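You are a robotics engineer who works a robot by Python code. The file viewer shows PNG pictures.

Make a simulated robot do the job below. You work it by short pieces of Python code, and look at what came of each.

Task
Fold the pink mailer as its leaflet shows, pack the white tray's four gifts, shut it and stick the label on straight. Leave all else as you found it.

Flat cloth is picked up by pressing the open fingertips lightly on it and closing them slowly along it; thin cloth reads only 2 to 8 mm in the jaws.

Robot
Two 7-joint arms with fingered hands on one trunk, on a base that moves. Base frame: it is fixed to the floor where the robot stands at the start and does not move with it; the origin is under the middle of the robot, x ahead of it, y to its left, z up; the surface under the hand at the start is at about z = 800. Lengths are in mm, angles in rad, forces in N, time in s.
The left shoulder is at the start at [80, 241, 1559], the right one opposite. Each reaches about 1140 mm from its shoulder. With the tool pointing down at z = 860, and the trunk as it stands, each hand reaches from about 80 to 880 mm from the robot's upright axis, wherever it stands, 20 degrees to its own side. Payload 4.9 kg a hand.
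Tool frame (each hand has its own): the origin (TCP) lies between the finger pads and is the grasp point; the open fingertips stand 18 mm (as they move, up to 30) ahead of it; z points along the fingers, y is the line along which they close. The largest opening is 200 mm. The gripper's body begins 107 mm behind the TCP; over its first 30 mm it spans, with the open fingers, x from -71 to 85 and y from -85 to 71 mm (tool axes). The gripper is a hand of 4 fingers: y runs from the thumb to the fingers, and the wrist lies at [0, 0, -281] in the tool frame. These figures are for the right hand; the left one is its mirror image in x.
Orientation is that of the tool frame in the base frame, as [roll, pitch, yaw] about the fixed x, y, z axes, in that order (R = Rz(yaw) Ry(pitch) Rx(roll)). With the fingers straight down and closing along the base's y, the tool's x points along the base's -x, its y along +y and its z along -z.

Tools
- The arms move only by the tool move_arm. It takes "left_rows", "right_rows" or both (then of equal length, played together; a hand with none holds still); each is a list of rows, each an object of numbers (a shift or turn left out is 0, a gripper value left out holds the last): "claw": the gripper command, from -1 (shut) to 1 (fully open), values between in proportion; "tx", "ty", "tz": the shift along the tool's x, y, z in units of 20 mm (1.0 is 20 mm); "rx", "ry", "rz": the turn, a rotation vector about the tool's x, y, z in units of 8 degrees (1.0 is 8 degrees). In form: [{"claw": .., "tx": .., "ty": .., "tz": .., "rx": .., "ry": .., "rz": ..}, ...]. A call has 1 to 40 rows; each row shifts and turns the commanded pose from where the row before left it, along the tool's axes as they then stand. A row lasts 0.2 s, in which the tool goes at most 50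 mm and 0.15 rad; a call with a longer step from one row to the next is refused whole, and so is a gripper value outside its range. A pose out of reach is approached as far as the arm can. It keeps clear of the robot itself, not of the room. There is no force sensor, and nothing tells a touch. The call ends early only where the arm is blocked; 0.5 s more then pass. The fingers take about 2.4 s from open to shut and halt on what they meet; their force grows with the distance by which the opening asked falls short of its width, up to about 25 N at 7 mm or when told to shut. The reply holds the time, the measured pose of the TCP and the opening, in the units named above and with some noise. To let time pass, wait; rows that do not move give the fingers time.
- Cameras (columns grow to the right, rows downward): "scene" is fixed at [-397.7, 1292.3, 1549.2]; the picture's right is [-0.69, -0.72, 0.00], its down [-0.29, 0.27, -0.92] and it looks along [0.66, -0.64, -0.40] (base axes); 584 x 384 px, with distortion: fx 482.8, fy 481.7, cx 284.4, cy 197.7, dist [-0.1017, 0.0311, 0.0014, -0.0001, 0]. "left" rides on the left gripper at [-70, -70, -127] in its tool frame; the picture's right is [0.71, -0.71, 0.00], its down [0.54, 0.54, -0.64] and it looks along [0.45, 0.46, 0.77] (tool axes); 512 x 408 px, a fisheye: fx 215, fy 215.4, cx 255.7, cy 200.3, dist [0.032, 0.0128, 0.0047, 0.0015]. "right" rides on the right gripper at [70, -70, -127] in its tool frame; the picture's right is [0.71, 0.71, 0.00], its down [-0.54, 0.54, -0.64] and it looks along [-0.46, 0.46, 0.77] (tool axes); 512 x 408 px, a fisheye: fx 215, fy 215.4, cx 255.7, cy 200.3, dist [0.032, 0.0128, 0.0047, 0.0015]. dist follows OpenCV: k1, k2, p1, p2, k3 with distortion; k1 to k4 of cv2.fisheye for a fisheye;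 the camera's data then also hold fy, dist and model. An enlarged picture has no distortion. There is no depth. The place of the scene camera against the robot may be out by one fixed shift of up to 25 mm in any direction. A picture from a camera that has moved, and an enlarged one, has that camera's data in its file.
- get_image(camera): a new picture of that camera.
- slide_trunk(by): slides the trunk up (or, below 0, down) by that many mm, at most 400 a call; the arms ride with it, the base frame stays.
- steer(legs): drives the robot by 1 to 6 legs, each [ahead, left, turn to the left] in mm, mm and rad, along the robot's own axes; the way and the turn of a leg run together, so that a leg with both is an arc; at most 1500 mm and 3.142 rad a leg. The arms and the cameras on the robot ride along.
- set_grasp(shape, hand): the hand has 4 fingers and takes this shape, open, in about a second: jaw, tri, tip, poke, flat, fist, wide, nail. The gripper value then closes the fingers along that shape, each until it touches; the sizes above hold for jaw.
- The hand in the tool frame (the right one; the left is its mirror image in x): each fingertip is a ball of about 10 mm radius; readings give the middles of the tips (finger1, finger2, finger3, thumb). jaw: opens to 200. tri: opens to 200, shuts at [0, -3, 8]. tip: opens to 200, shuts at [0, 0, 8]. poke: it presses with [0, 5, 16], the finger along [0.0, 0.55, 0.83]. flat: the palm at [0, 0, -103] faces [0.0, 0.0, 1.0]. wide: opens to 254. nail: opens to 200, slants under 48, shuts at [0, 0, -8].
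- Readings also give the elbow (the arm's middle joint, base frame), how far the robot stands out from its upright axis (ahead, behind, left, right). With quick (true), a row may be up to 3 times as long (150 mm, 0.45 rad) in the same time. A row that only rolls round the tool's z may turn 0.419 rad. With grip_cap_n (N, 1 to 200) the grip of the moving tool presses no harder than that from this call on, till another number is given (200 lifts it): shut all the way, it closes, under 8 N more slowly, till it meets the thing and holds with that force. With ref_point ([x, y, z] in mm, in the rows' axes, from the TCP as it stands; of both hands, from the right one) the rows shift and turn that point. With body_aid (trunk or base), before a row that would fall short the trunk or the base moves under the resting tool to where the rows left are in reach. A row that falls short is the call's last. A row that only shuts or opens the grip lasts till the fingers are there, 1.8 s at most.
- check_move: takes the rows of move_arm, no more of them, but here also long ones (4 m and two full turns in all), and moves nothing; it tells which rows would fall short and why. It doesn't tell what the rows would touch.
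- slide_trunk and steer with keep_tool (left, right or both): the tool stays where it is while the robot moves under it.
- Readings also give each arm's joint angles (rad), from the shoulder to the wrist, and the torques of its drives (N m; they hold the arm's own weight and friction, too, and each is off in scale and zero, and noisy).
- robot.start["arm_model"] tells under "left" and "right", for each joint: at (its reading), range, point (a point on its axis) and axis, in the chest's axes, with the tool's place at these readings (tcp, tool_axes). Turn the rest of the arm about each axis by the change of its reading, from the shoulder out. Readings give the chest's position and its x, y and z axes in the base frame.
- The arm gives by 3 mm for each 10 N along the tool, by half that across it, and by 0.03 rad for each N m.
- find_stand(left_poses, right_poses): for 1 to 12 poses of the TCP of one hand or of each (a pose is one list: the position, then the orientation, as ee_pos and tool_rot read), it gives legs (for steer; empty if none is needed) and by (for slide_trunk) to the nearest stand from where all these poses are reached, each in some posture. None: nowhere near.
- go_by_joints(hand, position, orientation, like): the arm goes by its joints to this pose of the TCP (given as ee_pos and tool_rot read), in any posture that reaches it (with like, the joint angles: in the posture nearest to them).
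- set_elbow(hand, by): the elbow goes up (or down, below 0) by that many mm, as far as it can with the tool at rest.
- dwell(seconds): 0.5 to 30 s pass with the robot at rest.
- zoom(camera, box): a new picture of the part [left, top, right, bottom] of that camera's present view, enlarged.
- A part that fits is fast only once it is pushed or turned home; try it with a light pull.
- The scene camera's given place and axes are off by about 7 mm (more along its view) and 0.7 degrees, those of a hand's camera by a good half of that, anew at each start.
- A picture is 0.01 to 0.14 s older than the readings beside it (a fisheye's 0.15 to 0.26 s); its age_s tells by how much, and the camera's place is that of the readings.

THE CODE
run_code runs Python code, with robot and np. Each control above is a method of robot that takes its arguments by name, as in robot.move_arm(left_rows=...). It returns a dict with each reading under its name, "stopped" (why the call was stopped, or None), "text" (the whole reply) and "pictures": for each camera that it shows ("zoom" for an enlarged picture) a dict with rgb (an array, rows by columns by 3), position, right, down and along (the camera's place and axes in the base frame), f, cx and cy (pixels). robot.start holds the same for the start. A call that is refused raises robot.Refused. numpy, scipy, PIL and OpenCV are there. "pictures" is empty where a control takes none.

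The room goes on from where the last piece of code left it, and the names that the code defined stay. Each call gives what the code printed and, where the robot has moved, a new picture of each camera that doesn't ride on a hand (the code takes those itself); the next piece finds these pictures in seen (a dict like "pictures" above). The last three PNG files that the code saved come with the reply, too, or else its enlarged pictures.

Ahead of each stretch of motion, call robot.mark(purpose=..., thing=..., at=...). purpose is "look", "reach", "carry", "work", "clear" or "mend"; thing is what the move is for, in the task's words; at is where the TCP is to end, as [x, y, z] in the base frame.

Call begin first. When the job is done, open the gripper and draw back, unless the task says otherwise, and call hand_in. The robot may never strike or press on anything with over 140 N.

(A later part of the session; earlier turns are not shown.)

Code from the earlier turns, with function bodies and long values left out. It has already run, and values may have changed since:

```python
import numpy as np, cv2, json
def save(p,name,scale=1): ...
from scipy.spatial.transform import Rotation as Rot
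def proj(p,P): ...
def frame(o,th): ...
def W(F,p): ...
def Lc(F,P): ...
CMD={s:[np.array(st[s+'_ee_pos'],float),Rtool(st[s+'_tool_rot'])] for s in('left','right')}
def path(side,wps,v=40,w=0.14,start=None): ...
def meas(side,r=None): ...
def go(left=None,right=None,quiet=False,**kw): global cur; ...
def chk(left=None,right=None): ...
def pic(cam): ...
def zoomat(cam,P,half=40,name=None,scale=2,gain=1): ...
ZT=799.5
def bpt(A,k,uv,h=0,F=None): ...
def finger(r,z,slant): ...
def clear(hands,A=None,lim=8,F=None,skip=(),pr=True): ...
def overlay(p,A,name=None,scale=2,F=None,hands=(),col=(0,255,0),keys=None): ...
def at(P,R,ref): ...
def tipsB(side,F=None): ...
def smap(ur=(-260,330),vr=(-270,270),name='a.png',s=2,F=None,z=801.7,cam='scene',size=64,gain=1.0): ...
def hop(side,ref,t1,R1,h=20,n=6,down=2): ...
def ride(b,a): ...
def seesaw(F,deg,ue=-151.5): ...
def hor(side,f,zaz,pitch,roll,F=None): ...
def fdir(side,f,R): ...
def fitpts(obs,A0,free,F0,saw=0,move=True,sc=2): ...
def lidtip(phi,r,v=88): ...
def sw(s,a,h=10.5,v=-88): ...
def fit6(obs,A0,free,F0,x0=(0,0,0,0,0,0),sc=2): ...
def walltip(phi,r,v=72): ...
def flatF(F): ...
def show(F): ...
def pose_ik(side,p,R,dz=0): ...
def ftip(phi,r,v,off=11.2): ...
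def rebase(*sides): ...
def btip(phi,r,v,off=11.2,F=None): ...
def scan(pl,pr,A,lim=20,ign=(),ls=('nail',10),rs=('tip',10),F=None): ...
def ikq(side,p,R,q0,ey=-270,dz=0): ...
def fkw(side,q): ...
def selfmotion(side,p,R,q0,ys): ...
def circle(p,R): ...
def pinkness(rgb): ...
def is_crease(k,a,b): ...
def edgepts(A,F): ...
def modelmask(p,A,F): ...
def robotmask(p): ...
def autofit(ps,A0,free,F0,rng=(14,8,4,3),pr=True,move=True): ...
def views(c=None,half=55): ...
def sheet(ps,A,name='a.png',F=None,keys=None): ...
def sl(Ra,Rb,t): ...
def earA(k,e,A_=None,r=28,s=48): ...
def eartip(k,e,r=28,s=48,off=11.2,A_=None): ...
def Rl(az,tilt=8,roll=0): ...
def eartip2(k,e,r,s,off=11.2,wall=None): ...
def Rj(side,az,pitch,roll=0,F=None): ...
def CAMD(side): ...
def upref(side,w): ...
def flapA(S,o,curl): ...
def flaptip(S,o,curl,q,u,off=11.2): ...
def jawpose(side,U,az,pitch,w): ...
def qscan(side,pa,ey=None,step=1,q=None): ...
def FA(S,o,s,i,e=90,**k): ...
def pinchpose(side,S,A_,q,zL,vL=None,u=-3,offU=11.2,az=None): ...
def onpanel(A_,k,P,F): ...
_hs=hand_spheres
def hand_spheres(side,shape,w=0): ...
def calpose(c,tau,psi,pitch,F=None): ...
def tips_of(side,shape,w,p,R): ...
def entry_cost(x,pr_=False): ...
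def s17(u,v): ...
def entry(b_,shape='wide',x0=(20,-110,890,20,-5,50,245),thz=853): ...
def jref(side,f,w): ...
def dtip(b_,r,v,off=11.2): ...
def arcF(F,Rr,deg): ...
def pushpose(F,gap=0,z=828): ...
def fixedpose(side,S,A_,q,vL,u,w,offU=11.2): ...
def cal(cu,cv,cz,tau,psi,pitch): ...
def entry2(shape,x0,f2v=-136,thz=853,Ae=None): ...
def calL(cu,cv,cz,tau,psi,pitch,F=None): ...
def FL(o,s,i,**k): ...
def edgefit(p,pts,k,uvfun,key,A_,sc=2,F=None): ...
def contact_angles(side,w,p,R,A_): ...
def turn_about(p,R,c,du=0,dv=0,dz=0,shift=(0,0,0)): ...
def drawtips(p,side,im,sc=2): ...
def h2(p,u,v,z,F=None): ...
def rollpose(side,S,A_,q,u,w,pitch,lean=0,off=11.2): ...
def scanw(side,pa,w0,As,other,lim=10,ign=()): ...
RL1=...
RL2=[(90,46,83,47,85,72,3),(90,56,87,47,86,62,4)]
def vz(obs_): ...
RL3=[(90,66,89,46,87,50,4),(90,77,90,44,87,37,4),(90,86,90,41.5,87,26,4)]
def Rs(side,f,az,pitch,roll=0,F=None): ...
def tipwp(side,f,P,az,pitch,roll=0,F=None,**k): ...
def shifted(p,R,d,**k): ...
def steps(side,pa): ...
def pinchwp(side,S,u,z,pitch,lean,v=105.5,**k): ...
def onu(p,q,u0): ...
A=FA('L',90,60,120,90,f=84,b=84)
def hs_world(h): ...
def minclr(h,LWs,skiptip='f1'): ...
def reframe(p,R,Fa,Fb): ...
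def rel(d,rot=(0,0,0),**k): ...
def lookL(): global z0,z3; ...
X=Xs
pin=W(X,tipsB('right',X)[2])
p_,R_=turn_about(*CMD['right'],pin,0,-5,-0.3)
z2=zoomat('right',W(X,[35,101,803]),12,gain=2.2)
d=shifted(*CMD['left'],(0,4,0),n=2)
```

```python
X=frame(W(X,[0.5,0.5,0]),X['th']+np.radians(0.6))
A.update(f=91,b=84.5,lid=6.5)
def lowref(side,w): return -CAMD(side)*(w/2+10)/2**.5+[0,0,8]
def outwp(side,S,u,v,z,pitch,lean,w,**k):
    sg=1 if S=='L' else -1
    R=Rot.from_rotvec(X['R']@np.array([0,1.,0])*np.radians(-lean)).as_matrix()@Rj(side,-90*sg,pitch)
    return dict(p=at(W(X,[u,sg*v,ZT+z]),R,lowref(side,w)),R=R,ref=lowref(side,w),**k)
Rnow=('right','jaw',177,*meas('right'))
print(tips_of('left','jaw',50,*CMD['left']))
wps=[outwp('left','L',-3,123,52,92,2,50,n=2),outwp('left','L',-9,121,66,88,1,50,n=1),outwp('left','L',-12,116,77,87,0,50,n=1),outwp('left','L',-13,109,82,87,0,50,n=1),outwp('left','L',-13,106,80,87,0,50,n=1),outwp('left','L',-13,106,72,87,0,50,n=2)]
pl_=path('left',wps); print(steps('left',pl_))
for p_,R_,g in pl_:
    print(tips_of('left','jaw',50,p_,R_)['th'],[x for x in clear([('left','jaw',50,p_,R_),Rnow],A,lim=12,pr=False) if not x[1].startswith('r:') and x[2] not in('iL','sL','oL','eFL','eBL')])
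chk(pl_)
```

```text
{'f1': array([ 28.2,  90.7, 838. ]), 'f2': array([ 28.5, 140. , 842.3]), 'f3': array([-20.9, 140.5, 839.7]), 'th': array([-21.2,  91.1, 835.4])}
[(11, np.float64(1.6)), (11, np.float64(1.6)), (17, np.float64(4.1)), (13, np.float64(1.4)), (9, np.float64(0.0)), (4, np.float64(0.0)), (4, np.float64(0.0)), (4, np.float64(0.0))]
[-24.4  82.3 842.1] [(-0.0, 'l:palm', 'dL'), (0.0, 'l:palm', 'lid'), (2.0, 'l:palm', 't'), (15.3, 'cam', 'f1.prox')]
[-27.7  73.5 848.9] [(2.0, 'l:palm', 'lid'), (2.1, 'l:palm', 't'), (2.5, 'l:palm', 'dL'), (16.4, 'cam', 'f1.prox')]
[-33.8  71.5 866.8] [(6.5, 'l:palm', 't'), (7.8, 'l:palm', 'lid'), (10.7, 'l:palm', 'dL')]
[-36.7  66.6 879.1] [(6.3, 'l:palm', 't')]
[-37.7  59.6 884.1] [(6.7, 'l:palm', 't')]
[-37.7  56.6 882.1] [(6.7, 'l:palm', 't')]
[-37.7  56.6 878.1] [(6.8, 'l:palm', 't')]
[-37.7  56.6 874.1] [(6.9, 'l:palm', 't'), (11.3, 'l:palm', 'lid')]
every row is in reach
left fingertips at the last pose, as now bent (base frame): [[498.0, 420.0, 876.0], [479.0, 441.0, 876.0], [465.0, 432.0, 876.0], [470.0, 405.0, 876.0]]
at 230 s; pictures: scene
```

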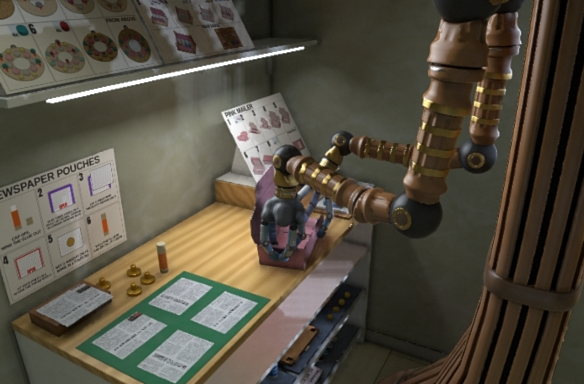

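```python
w0=dict(pinchwp('left','L',1,42,95,2,108),g=50,n=2)
wps=[w0,dict(n=2),outwp('left','L',-5,123,52,92,2,50,n=2),outwp('left','L',-11,121,66,88,1,50,n=1),outwp('left','L',-15,116,77,87,0,50,n=1),outwp('left','L',-16,109,82,87,0,50,n=1),outwp('left','L',-16,106,80,87,0,50,n=1),outwp('left','L',-16,106,73,87,0,50,n=2)]
pl_=path('left',wps); print(steps('left',pl_))
robot.mark(purpose='work',thing='top of mailer left wall',at=pl_[-1][0].tolist())
go(pl_,None,grip_cap_n=200)
print(tipsB('left',X))
z0=zoomat('scene',W(X,[0,100,850]),24,gain=1.5); overlay(z0,A,'c.png',F=X)
z1=zoomat('left',W(X,[-10,90,850]),80,gain=1.4); save(z1,'a.png',2)
z2=zoomat('right',W(X,[35,95,840]),40,gain=1.6); save(z2,'b.png',2)
```

```text
[(4, np.float64(0.6)), (4, np.float64(0.6)), (0, np.float64(0.0)), (0, np.float64(0.0)), (7, np.float64(1.5)), (7, np.float64(1.5)), (17, np.float64(4.1)), (13, np.float64(1.4)), (9, np.float64(0.0)), (4, np.float64(0.0)), (4, np.float64(0.0)), (4, np.float64(0.0))]
t 233.4 stopped: None
left B [-90.   95.4 888.1] err [0.3 0.7 6.3] [ 0.9 -0.7  0. ] w 50.8 tips [[-34.8, -0.5, 8.0], [-1.1, 33.0, 7.0], [33.2, -0.9, 6.0], [-0.3, -33.9, 8.0]] 
    q [1.107, 0.007, -1.389, 1.806, 0.033, -1.775, 1.339] tq [-1.98, -0.71, 1.0, 5.04, 0.48, -0.08, 0.4] elbow [-490.  222. 1111.]
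right B [-17.3 -84.3 867.5] err [-0.8 -1.4  3.9] [-0.9  0.   0. ] w 177.0 tips [[98.2, -0.5, 8.6], [-0.4, 98.1, 8.0], [-99.1, 0.6, 7.9], [0.4, -97.6, 7.8]] 
    q [-0.124, -0.08, 0.045, 1.707, 0.515, -1.223, -0.059] tq [0.91, 8.39, 1.57, 9.63, -0.97, 0.18, 0.3] elbow [-529. -253. 1108.]
[[  8.9  57.1 881.5]
 [  8.7 104.6 880.6]
 [-39.5 104.9 880.8]
 [-39.1  57.8 880.7]]
at 234 s; pictures: scene, c.png, a.png, b.png
```

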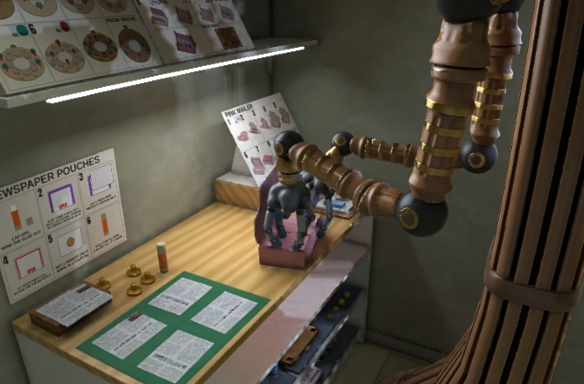

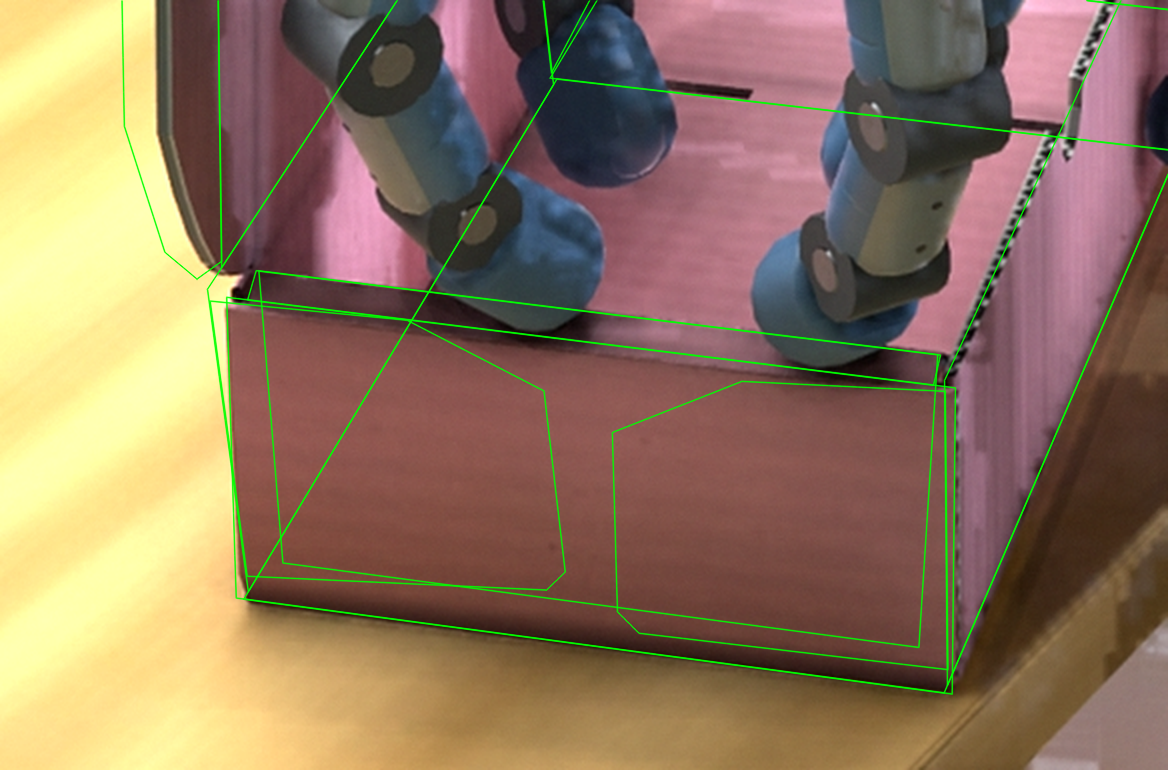

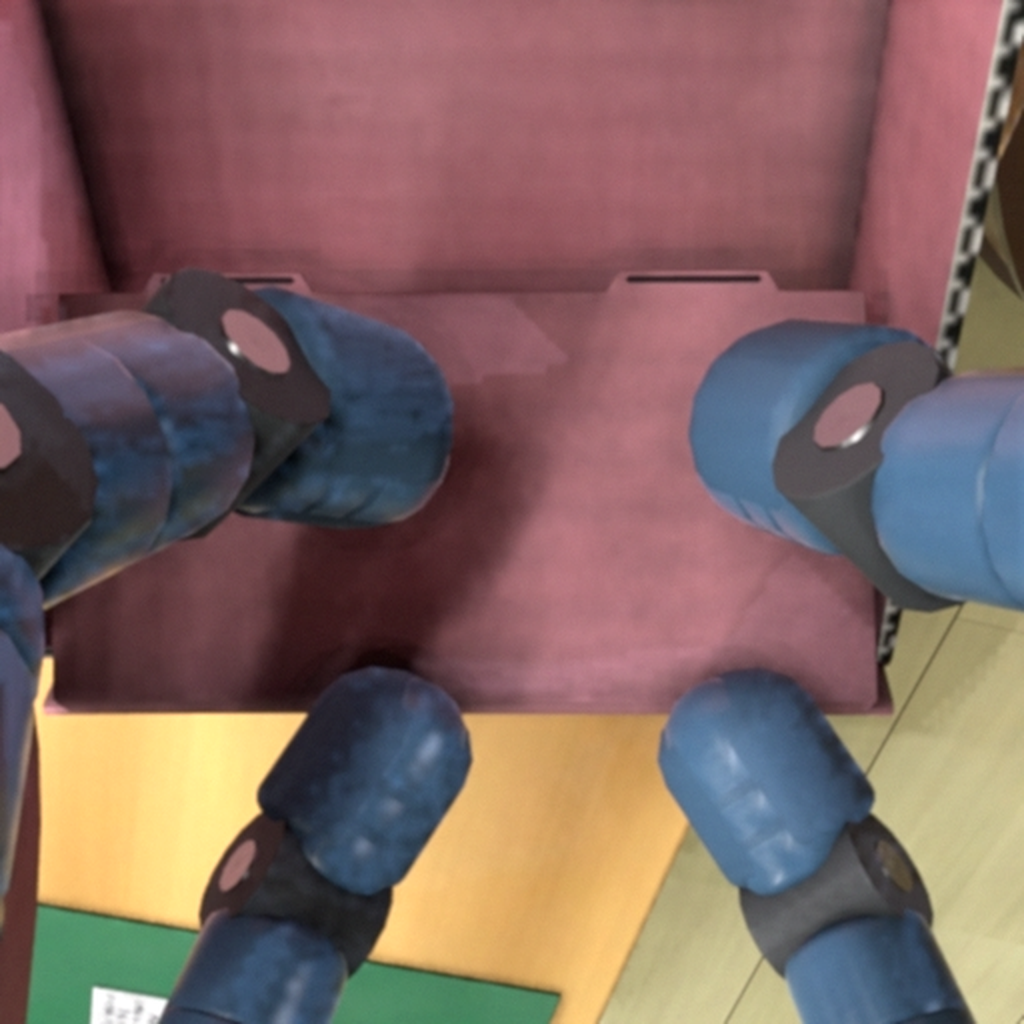

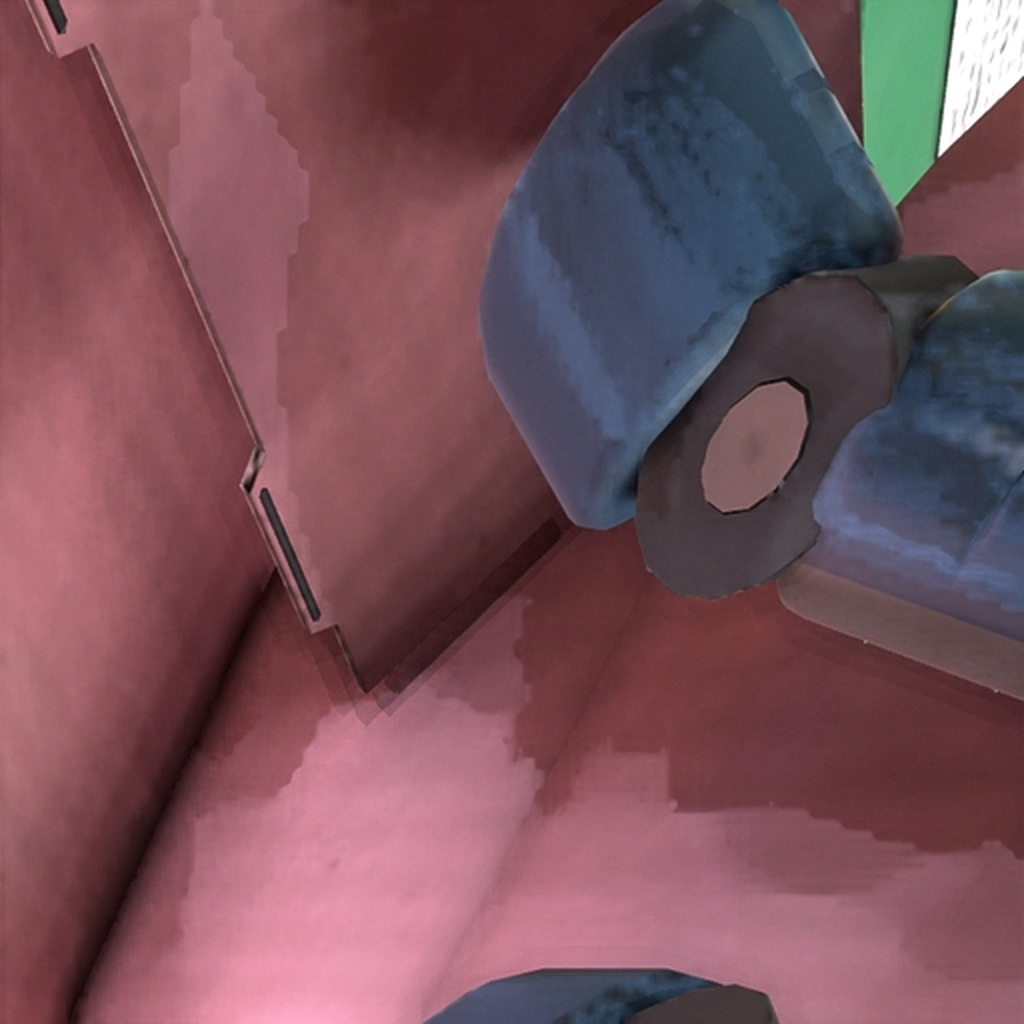

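```python
pl_=path('left',[outwp('left','L',-16,103,62,87,0,50,n=4)])
robot.mark(purpose='work',thing='top of mailer left wall',at=pl_[-1][0].tolist())
go(pl_,None)
print(tipsB('left',X))
z0=zoomat('scene',W(X,[0,100,850]),24,gain=1.5); overlay(z0,A,'c.png',F=X)
z1=zoomat('left',W(X,[-10,90,850]),80,gain=1.4); save(z1,'a.png',2)
```

```text
t 235.6 stopped: None
left B [-90.7  93.3 883.5] err [-1.1  1.5 12.7] [ 1.7 -0.7  0. ] w 49.6 tips [[-34.8, -0.5, 8.0], [-1.8, 31.5, 6.5], [31.5, -2.3, 6.9], [-0.3, -33.9, 8.0]] 
    q [1.086, 0.035, -1.401, 1.789, 0.051, -1.766, 1.374] tq [-1.24, -1.46, 1.81, -1.67, 0.45, -0.42, 0.46] elbow [-487.  230. 1110.]
right B [-17.3 -84.5 867.6] err [-0.8 -1.7  4. ] [-0.8 -0.2  0.4] w 177.0 tips [[98.2, -0.5, 8.6], [-0.4, 98.1, 8.0], [-99.0, -0.1, 8.0], [0.4, -97.6, 7.8]] 
    q [-0.124, -0.079, 0.045, 1.703, 0.518, -1.222, -0.066] tq [0.77, 8.35, 1.64, 9.74, -0.94, -0.25, 0.36] elbow [-527. -253. 1109.]
[[  7.7  55.3 876.7]
 [  7.  101.3 876.9]
 [-40.5 100.9 875.6]
 [-40.3  56.1 875.7]]
at 236 s; pictures: scene, c.png, a.png
```

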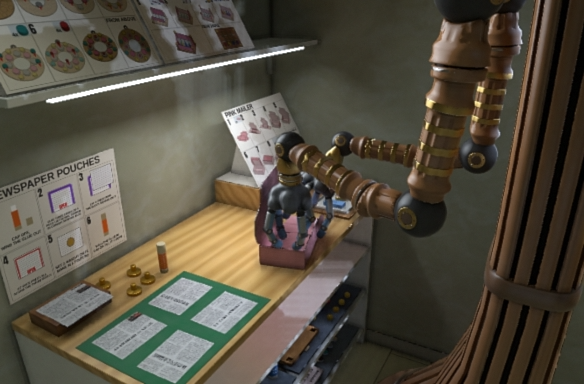

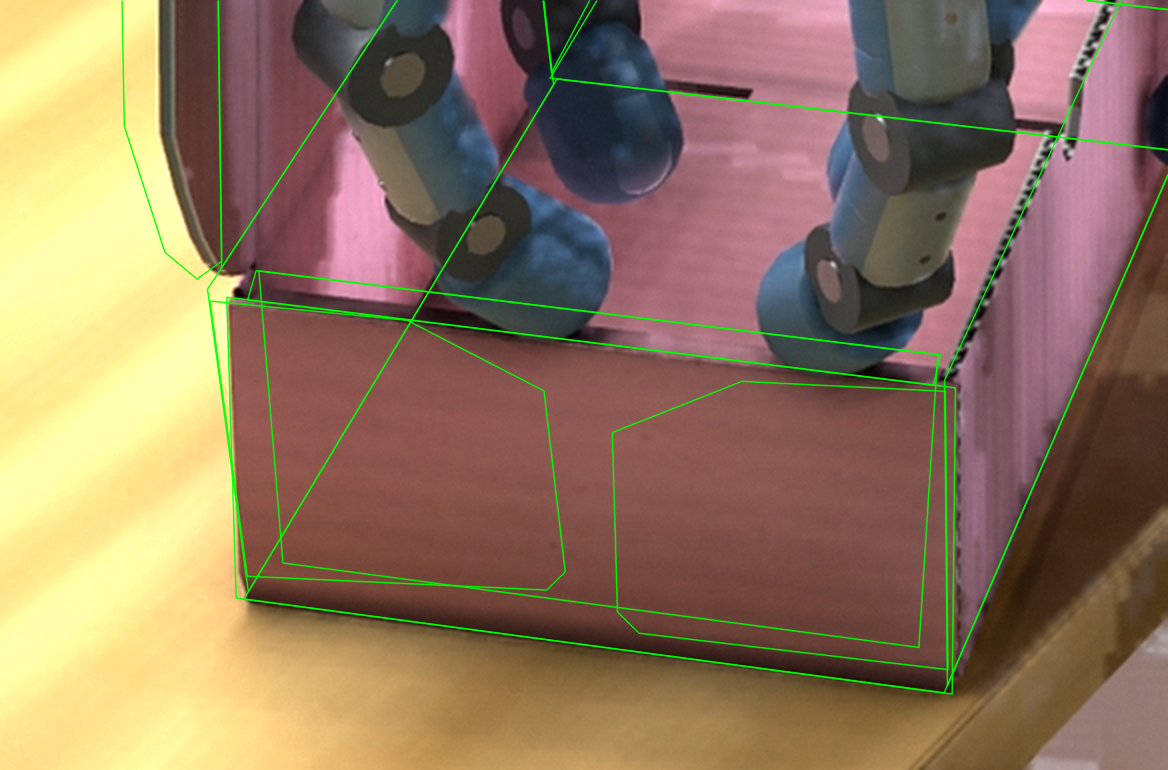

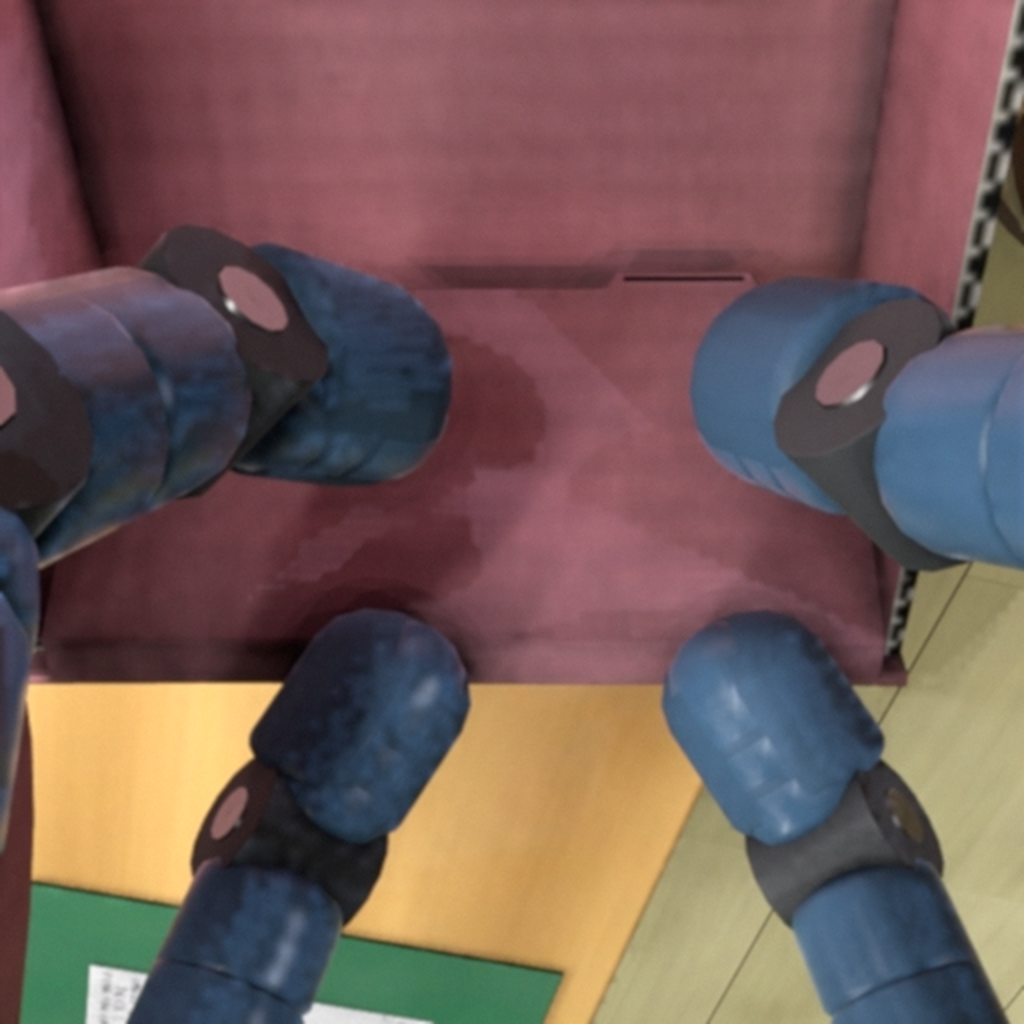

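```python
import inspect
A.update(f=91,b=90,sL=92,iL=62)
print(tipsB('left',X))
p=pic('scene'); save(p,'a.png',2)
z0=zoomat('scene',W(X,[0,90,850]),45,'b.png',gain=1.5)
p=pic('left'); save(p,'c.png',2)
```

```text
[[  7.7  55.3 876.7]
 [  7.  101.3 876.9]
 [-40.5 100.9 875.6]
 [-40.3  56.1 875.7]]
at 236 s; pictures: a.png, b.png, c.png
```

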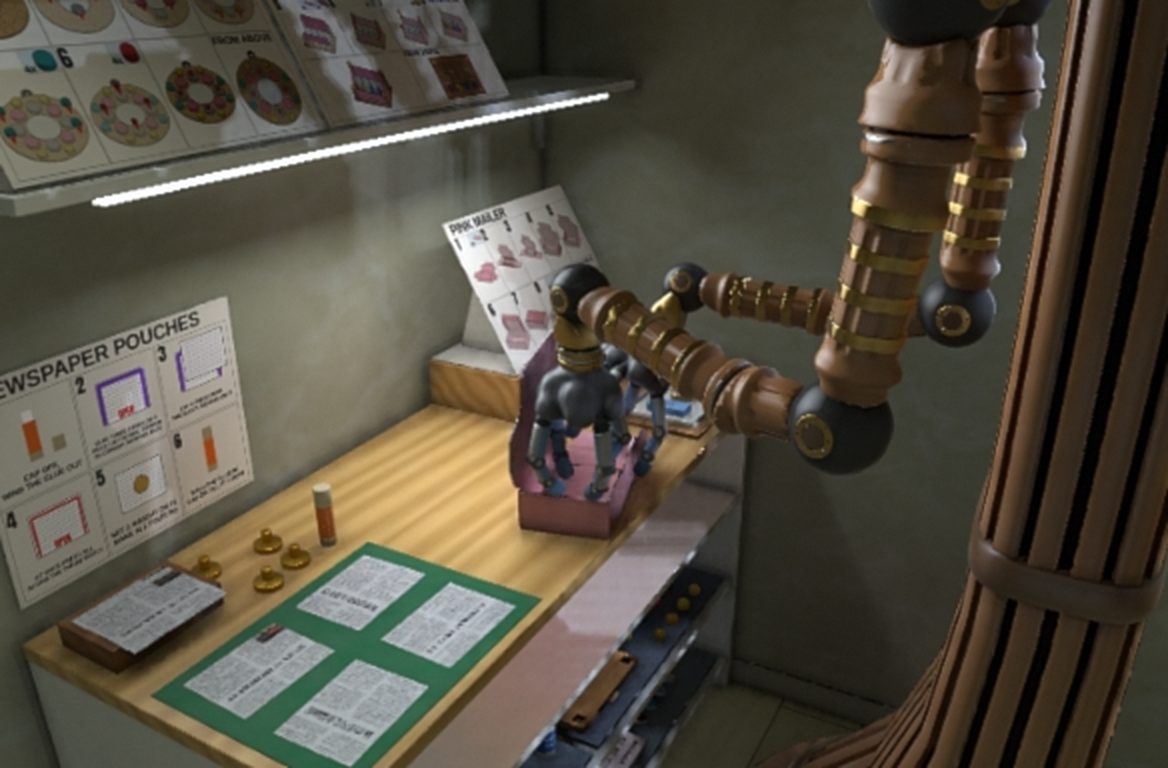

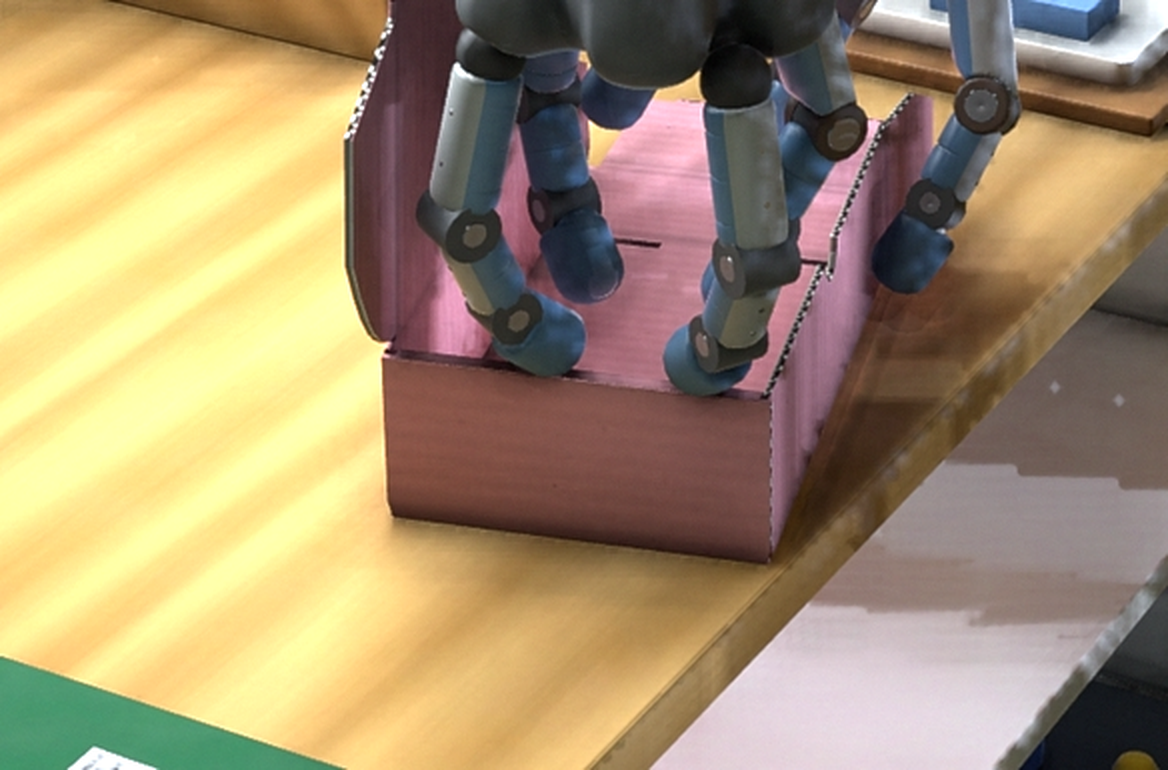

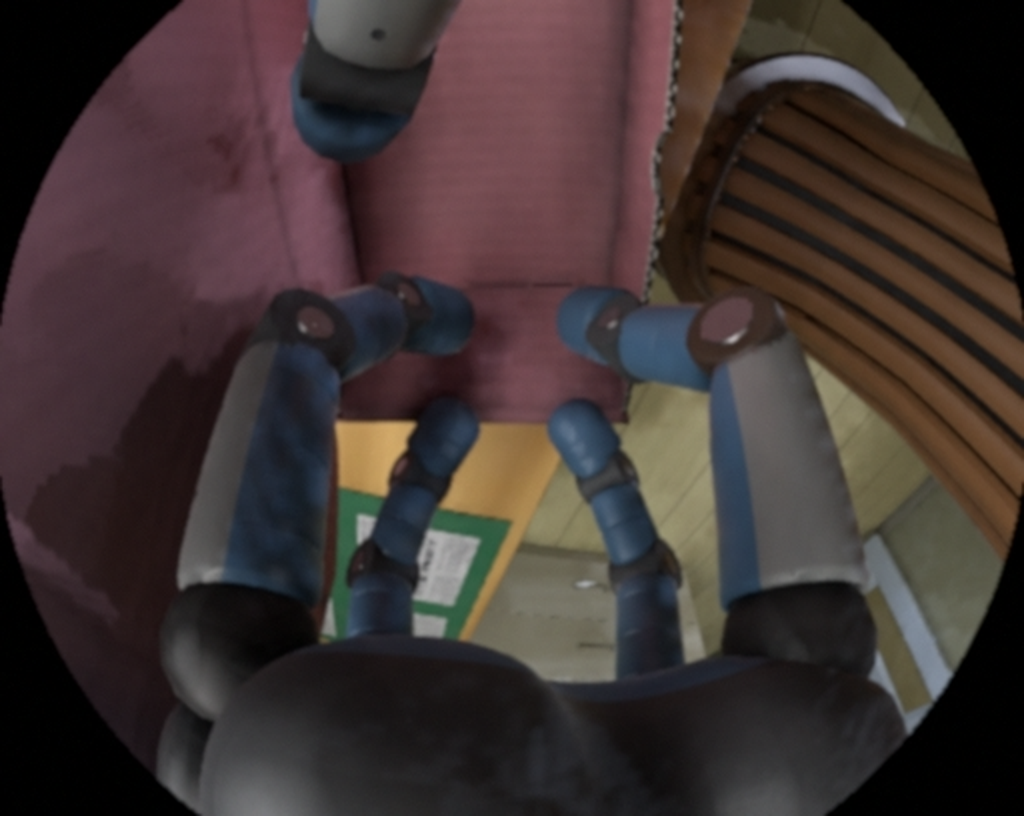

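```python
z1=zoomat('left',W(X,[-20,85,830]),60,gain=1.8); overlay(z1,A,'a.png',F=X,keys=['iL','sL','oL','base','f','b'])
z0=zoomat('scene',W(X,[-50,100,855]),14,'b.png',gain=1.6)
z2=zoomat('scene',W(X,[50,100,855]),14,'c.png',gain=1.6)
print(RL1 if 'RL1' in globals() else None)
print(RL2 if 'RL2' in globals() else None)
print(RL3 if 'RL3' in globals() else None)
```

```text
[(50, 6, 52, 52, 38, 0), (62, 8, 55, 50, 45, 0), (75, 12, 60, 48, 53, 0), (84, 16, 63, 47, 61, 0), (90, 20, 67, 46, 69, 0), (91, 27, 72, 45, 76, 1), (91, 35, 78, 45, 82, 2)]
[(90, 46, 83, 47, 85, 72, 3), (90, 56, 87, 47, 86, 62, 4)]
[(90, 66, 89, 46, 87, 50, 4), (90, 77, 90, 44, 87, 37, 4), (90, 86, 90, 41.5, 87, 26, 4)]
at 236 s; pictures: a.png, b.png, c.png
```

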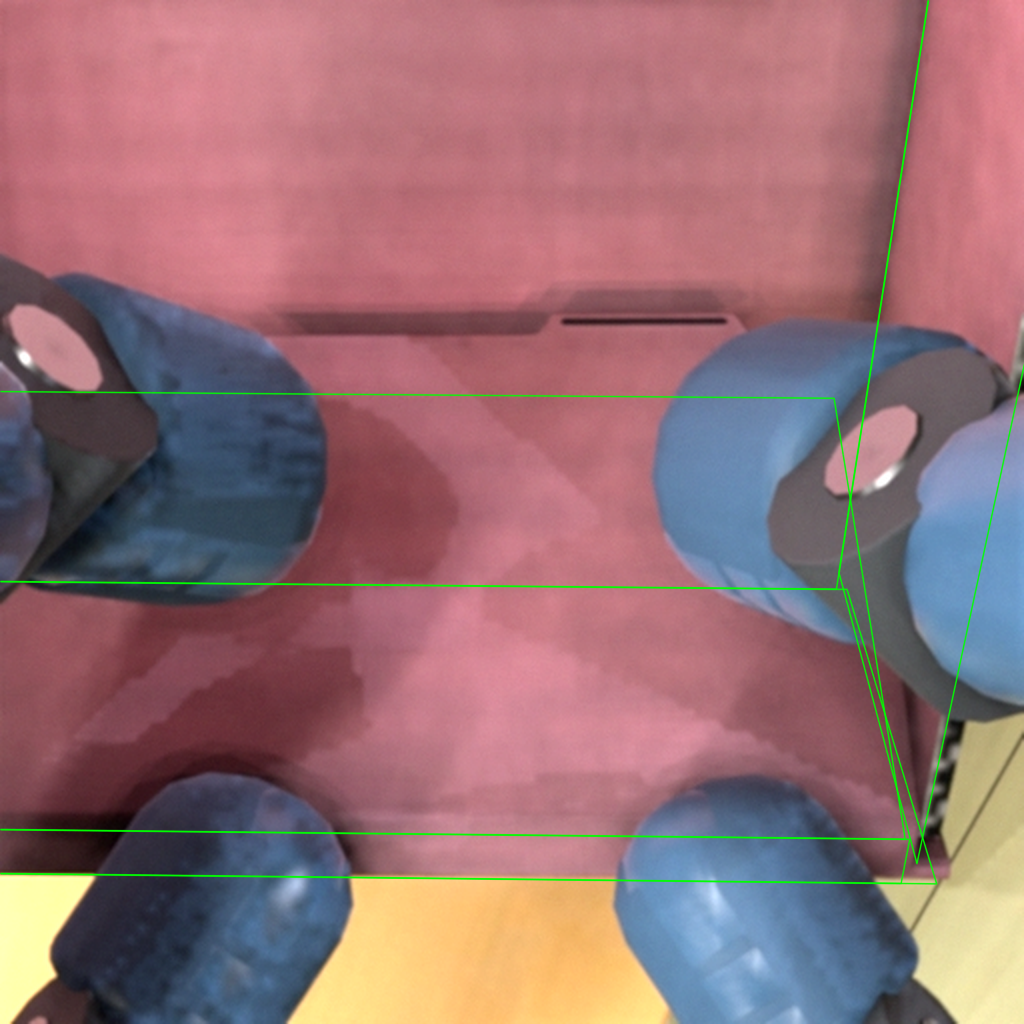

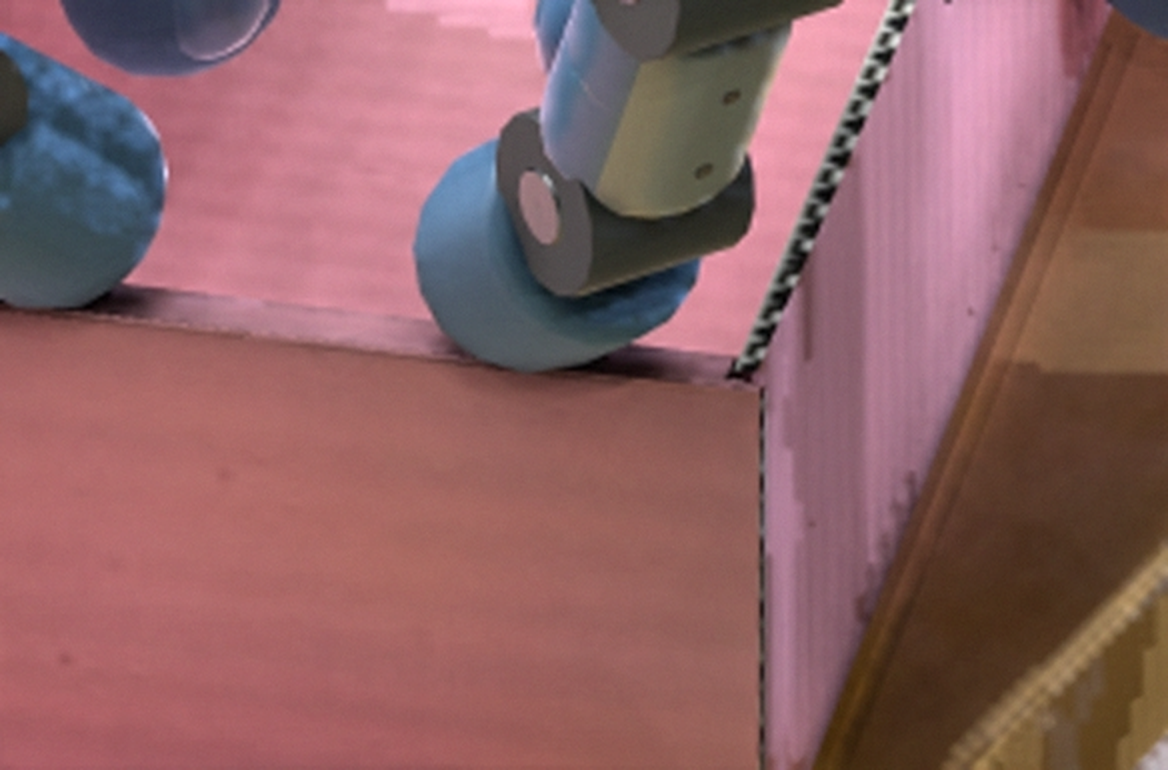

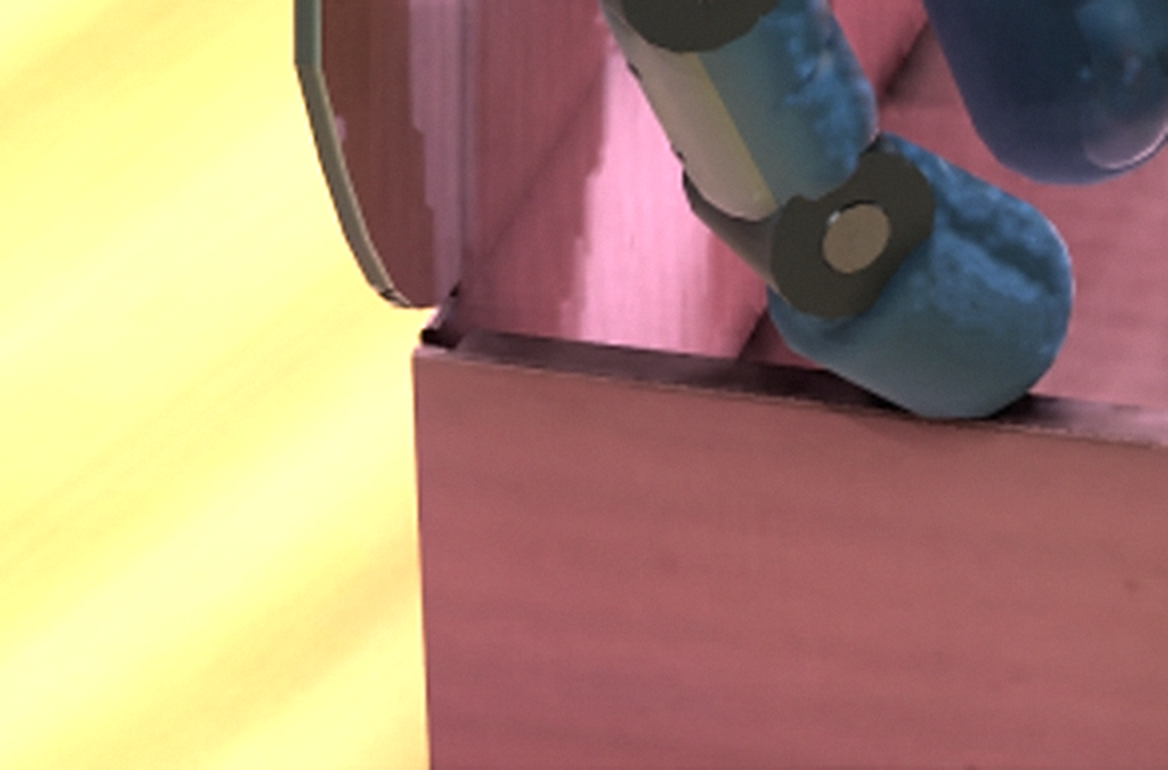

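```python
for s,i in [(92,40),(92,45),(92,50),(85,50),(85,55),(80,55),(80,60)]:
    A_=dict(A,sL=s,iL=i)
    print(s,i,[ (proj(z1,bpt(A_,'iL',(u,v),-1.15))*2).round() for u,v in[(-15,239.3),(-35,242.3),(-15,178.3)]], Lc(X,bpt(A_,'iL',(-15,239.3))).round(1))
print(z1['rgb'].shape)
```

```text
92 40 [array([471., 292.]), array([649., 267.]), array([465., 833.])] [-15.   57.1 822.9]
92 45 [array([472., 309.]), array([645., 286.]), array([465., 832.])] [-15.   60.8 819.1]
92 50 [array([472., 330.]), array([640., 308.]), array([465., 831.])] [-15.   64.8 815.7]
85 50 [array([472., 305.]), array([647., 281.]), array([465., 837.])] [-15.   59.3 821.4]
85 55 [array([472., 324.]), array([642., 302.]), array([465., 836.])] [-15.   63.2 817.8]
80 55 [array([471., 307.]), array([647., 283.]), array([465., 841.])] [-15.   59.4 821.9]
80 60 [array([472., 327.]), array([643., 304.]), array([465., 840.])] [-15.   63.3 818.3]
(512, 512, 3)
at 236 s; pictures: none, as the robot has not moved
```

```python
z0=zoomat('scene',W(X,[-10,104,864]),9,gain=1.6); save(z0,'a.png',2)
for s in (60,70,80,90,100):
    A_=dict(A,sL=s,iL=142-s)
    a=proj(z0,bpt(A_,'sL',(-16,172),-1.15))*2; b=proj(z0,bpt(A_,'sL',(-16,178.3),-1.15))*2; c=proj(z0,bpt(A_,'oL',(-16,172),-1.15))*2; d=proj(z0,bpt(A_,'iL',(-16,178.3),-1.15))*2
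    print(s,c.round(),a.round(),b.round(),d.round())
```

```text
60 [639. 448.] [641. 436.] [655. 381.] [659. 377.]
70 [639. 448.] [641. 434.] [657. 386.] [660. 384.]
80 [639. 448.] [642. 433.] [658. 393.] [661. 392.]
90 [639. 448.] [642. 432.] [659. 401.] [661. 401.]
100 [639. 448.] [643. 431.] [659. 411.] [661. 411.]
at 236 s; pictures: a.png
```

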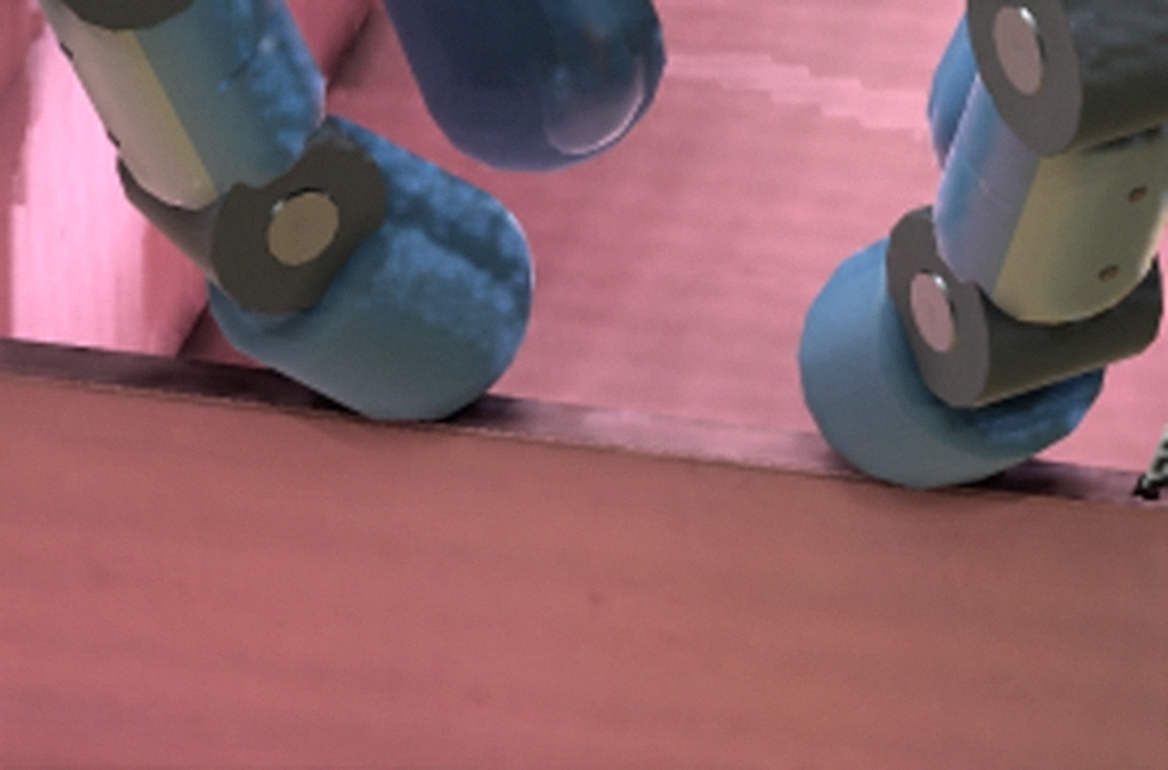

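```python
def pairs(side,wp,w):
    t=tips_of(side,'jaw',w,wp['p'],wp['R']); return {k:(v-[0,0,ZT]).round(1).tolist() for k,v in t.items()}
wa=[outwp('left','L',-16,104,83,87,1,50,n=2,g=50),
    outwp('left','L',-15,138,83,81,3,84,n=3,g=84,g0=50),
    outwp('left','L',-14,145,58,78,4,84,n=2,g=84),
    outwp('left','L',-13,130,52,81,4,80,n=2,g=80,g0=84)]
st=[(90,62,68,46,84,74,4),(90,70,76,46.5,86,62,4),(90,76,82,46,87,50,4)]
wb=[]; w0=80
for o,s,i,q,pt,w,ln in st:
    wb.append(dict(rollpose('left','L',FA('L',o,s,i,88),q,-12,w,pt,ln),n=2,g=w,g0=w0)); w0=w
for wp in wa+wb: print(wp['g'],pairs('left',wp,wp['g']))
pa=path('left',wa+wb); print(steps('left',pa))
oth=('right','jaw',177,*meas('right'))
scanw('left',pa,50,dict(A,sL=70,iL=76),oth,lim=8)
```

```text
50 {'f1': [8.7, 54.6, 86.0], 'f2': [8.7, 104.0, 83.4], 'f3': [-40.7, 104.0, 82.6], 'th': [-40.8, 54.6, 85.2]}
84 {'f1': [21.1, 65.4, 96.4], 'f2': [21.7, 138.0, 84.9], 'f3': [-51.7, 138.0, 81.1], 'th': [-52.3, 65.4, 92.6]}
84 {'f1': [21.6, 73.1, 75.8], 'f2': [22.7, 145.0, 60.6], 'f3': [-50.7, 145.0, 55.4], 'th': [-51.7, 73.1, 70.7]}
80 {'f1': [21.5, 60.2, 65.5], 'f2': [22.3, 130.0, 54.5], 'f3': [-48.3, 130.0, 49.5], 'th': [-49.0, 60.2, 60.6]}
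74 {'f1': [21.2, 60.7, 48.7], 'f2': [21.6, 126.8, 41.8], 'f3': [-44.7, 126.8, 37.2], 'th': [-45.2, 60.7, 44.1]}
62 {'f1': [16.9, 67.5, 36.3], 'f2': [17.2, 125.3, 32.3], 'f3': [-40.6, 125.3, 28.3], 'th': [-40.9, 67.5, 32.3]}
50 {'f1': [12.7, 75.0, 29.2], 'f2': [12.9, 124.4, 26.7], 'f3': [-36.5, 124.4, 23.2], 'th': [-36.7, 75.0, 25.8]}
[(11, np.float64(0.5)), (11, np.float64(0.5)), (8, np.float64(2.1)), (8, np.float64(2.1)), (8, np.float64(2.1)), (12, np.float64(1.6)), (12, np.float64(1.6)), (8, np.float64(1.5)), (8, np.float64(1.5)), (7, np.float64(1.5)), (7, np.float64(1.5)), (5, np.float64(1.0)), (5, np.float64(1.0)), (3, np.float64(0.5)), (3, np.float64(0.5))]
0 50 [(-9.2, 'l:palm', 't'), (-5.4, 'l:f3.tip', 'iL'), (-5.4, 'l:f3.tip', 'sL'), (-1.7, 'l:f3.tip', 'oL'), (0.5, 'l:palm', 'lid'), (1.7, 'l:f3.tip', 'eFL')]
1 50 [(-9.2, 'l:palm', 't'), (4.9, 'l:f3.tip', 'iL'), (4.9, 'l:f3.tip', 'sL'), (7.6, 'l:f3.tip', 'oL')]
2 61 [(-7.1, 'l:palm', 't'), (6.8, 'l:f1.prox', 'lid'), (7.6, 'l:f2.prox', 'dL')]
3 73 [(-3.3, 'l:palm', 't'), (4.3, 'l:f1.prox', 'lid'), (6.2, 'l:f2.prox', 'dL')]
4 84 [(0.6, 'l:palm', 't'), (2.1, 'l:f1.prox', 'lid')]
5 84 [(3.5, 'l:f1.prox', 'lid'), (6.0, 'l:palm', 't')]
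6 84 [(4.0, 'l:th.tip', 'f'), (4.9, 'l:f1.prox', 'lid')]
7 82 [(2.7, 'l:th.dist', 'f'), (5.3, 'l:f1.prox', 'lid'), (6.0, 'l:palm', 't')]
8 80 [(1.4, 'l:th.dist', 'f'), (2.3, 'l:palm', 't'), (3.4, 'l:palm', 'lid'), (4.3, 'l:palm', 'dL')]
9 77 [(-1.2, 'l:th.dist', 'f'), (0.4, 'l:palm', 'dL'), (1.9, 'l:palm', 't'), (2.0, 'l:palm', 'lid')]
10 74 [(-2.8, 'l:th.mid', 'f'), (-1.7, 'l:palm', 'dL'), (0.3, 'l:palm', 'lid'), (2.4, 'l:palm', 't'), (7.0, 'l:f2.tip', 'oL')]
11 68 [(-4.2, 'l:th.mid', 'f'), (-1.2, 'l:palm', 'dL'), (0.5, 'l:palm', 'lid'), (4.5, 'l:palm', 't'), (5.0, 'l:th.tip', 'iL'), (6.2, 'l:f2.tip', 'oL')]
12 62 [(-6.1, 'l:th.mid', 'f'), (-1.1, 'l:th.tip', 'iL'), (-0.5, 'l:palm', 'dL'), (0.8, 'l:palm', 'lid'), (5.5, 'l:f2.tip', 'oL'), (7.3, 'l:palm', 't')]
13 56 [(-6.5, 'l:th.mid', 'f'), (-6.0, 'l:th.tip', 'iL'), (-0.2, 'l:palm', 'dL'), (1.3, 'l:palm', 'lid'), (5.0, 'l:f3.tip', 'oL'), (23.2, 'cam', 'f1.prox')]
14 50 [(-10.9, 'l:th.tip', 'iL'), (-6.7, 'l:th.mid', 'f'), (0.2, 'l:palm', 'dL'), (1.8, 'l:palm', 'lid'), (4.6, 'l:f3.tip', 'oL'), (7.8, 'l:f2.tip', 'eBL')]
at 236 s; pictures: none, as the robot has not moved
```

```python
z0=zoomat('scene',W(X,[30,60,950]),60,gain=1.7); overlay(z0,A,'a.png',F=X,hands=[('left','jaw',50,*meas('left'))])
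save(z0,'b.png',2)
p=pic('right'); overlay(p,A,'c.png',F=X)
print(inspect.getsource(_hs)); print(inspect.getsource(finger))
```

```text
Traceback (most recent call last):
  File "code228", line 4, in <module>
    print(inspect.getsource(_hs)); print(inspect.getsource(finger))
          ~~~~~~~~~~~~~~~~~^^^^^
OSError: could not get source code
at 236 s; pictures: a.png, b.png, c.png
```

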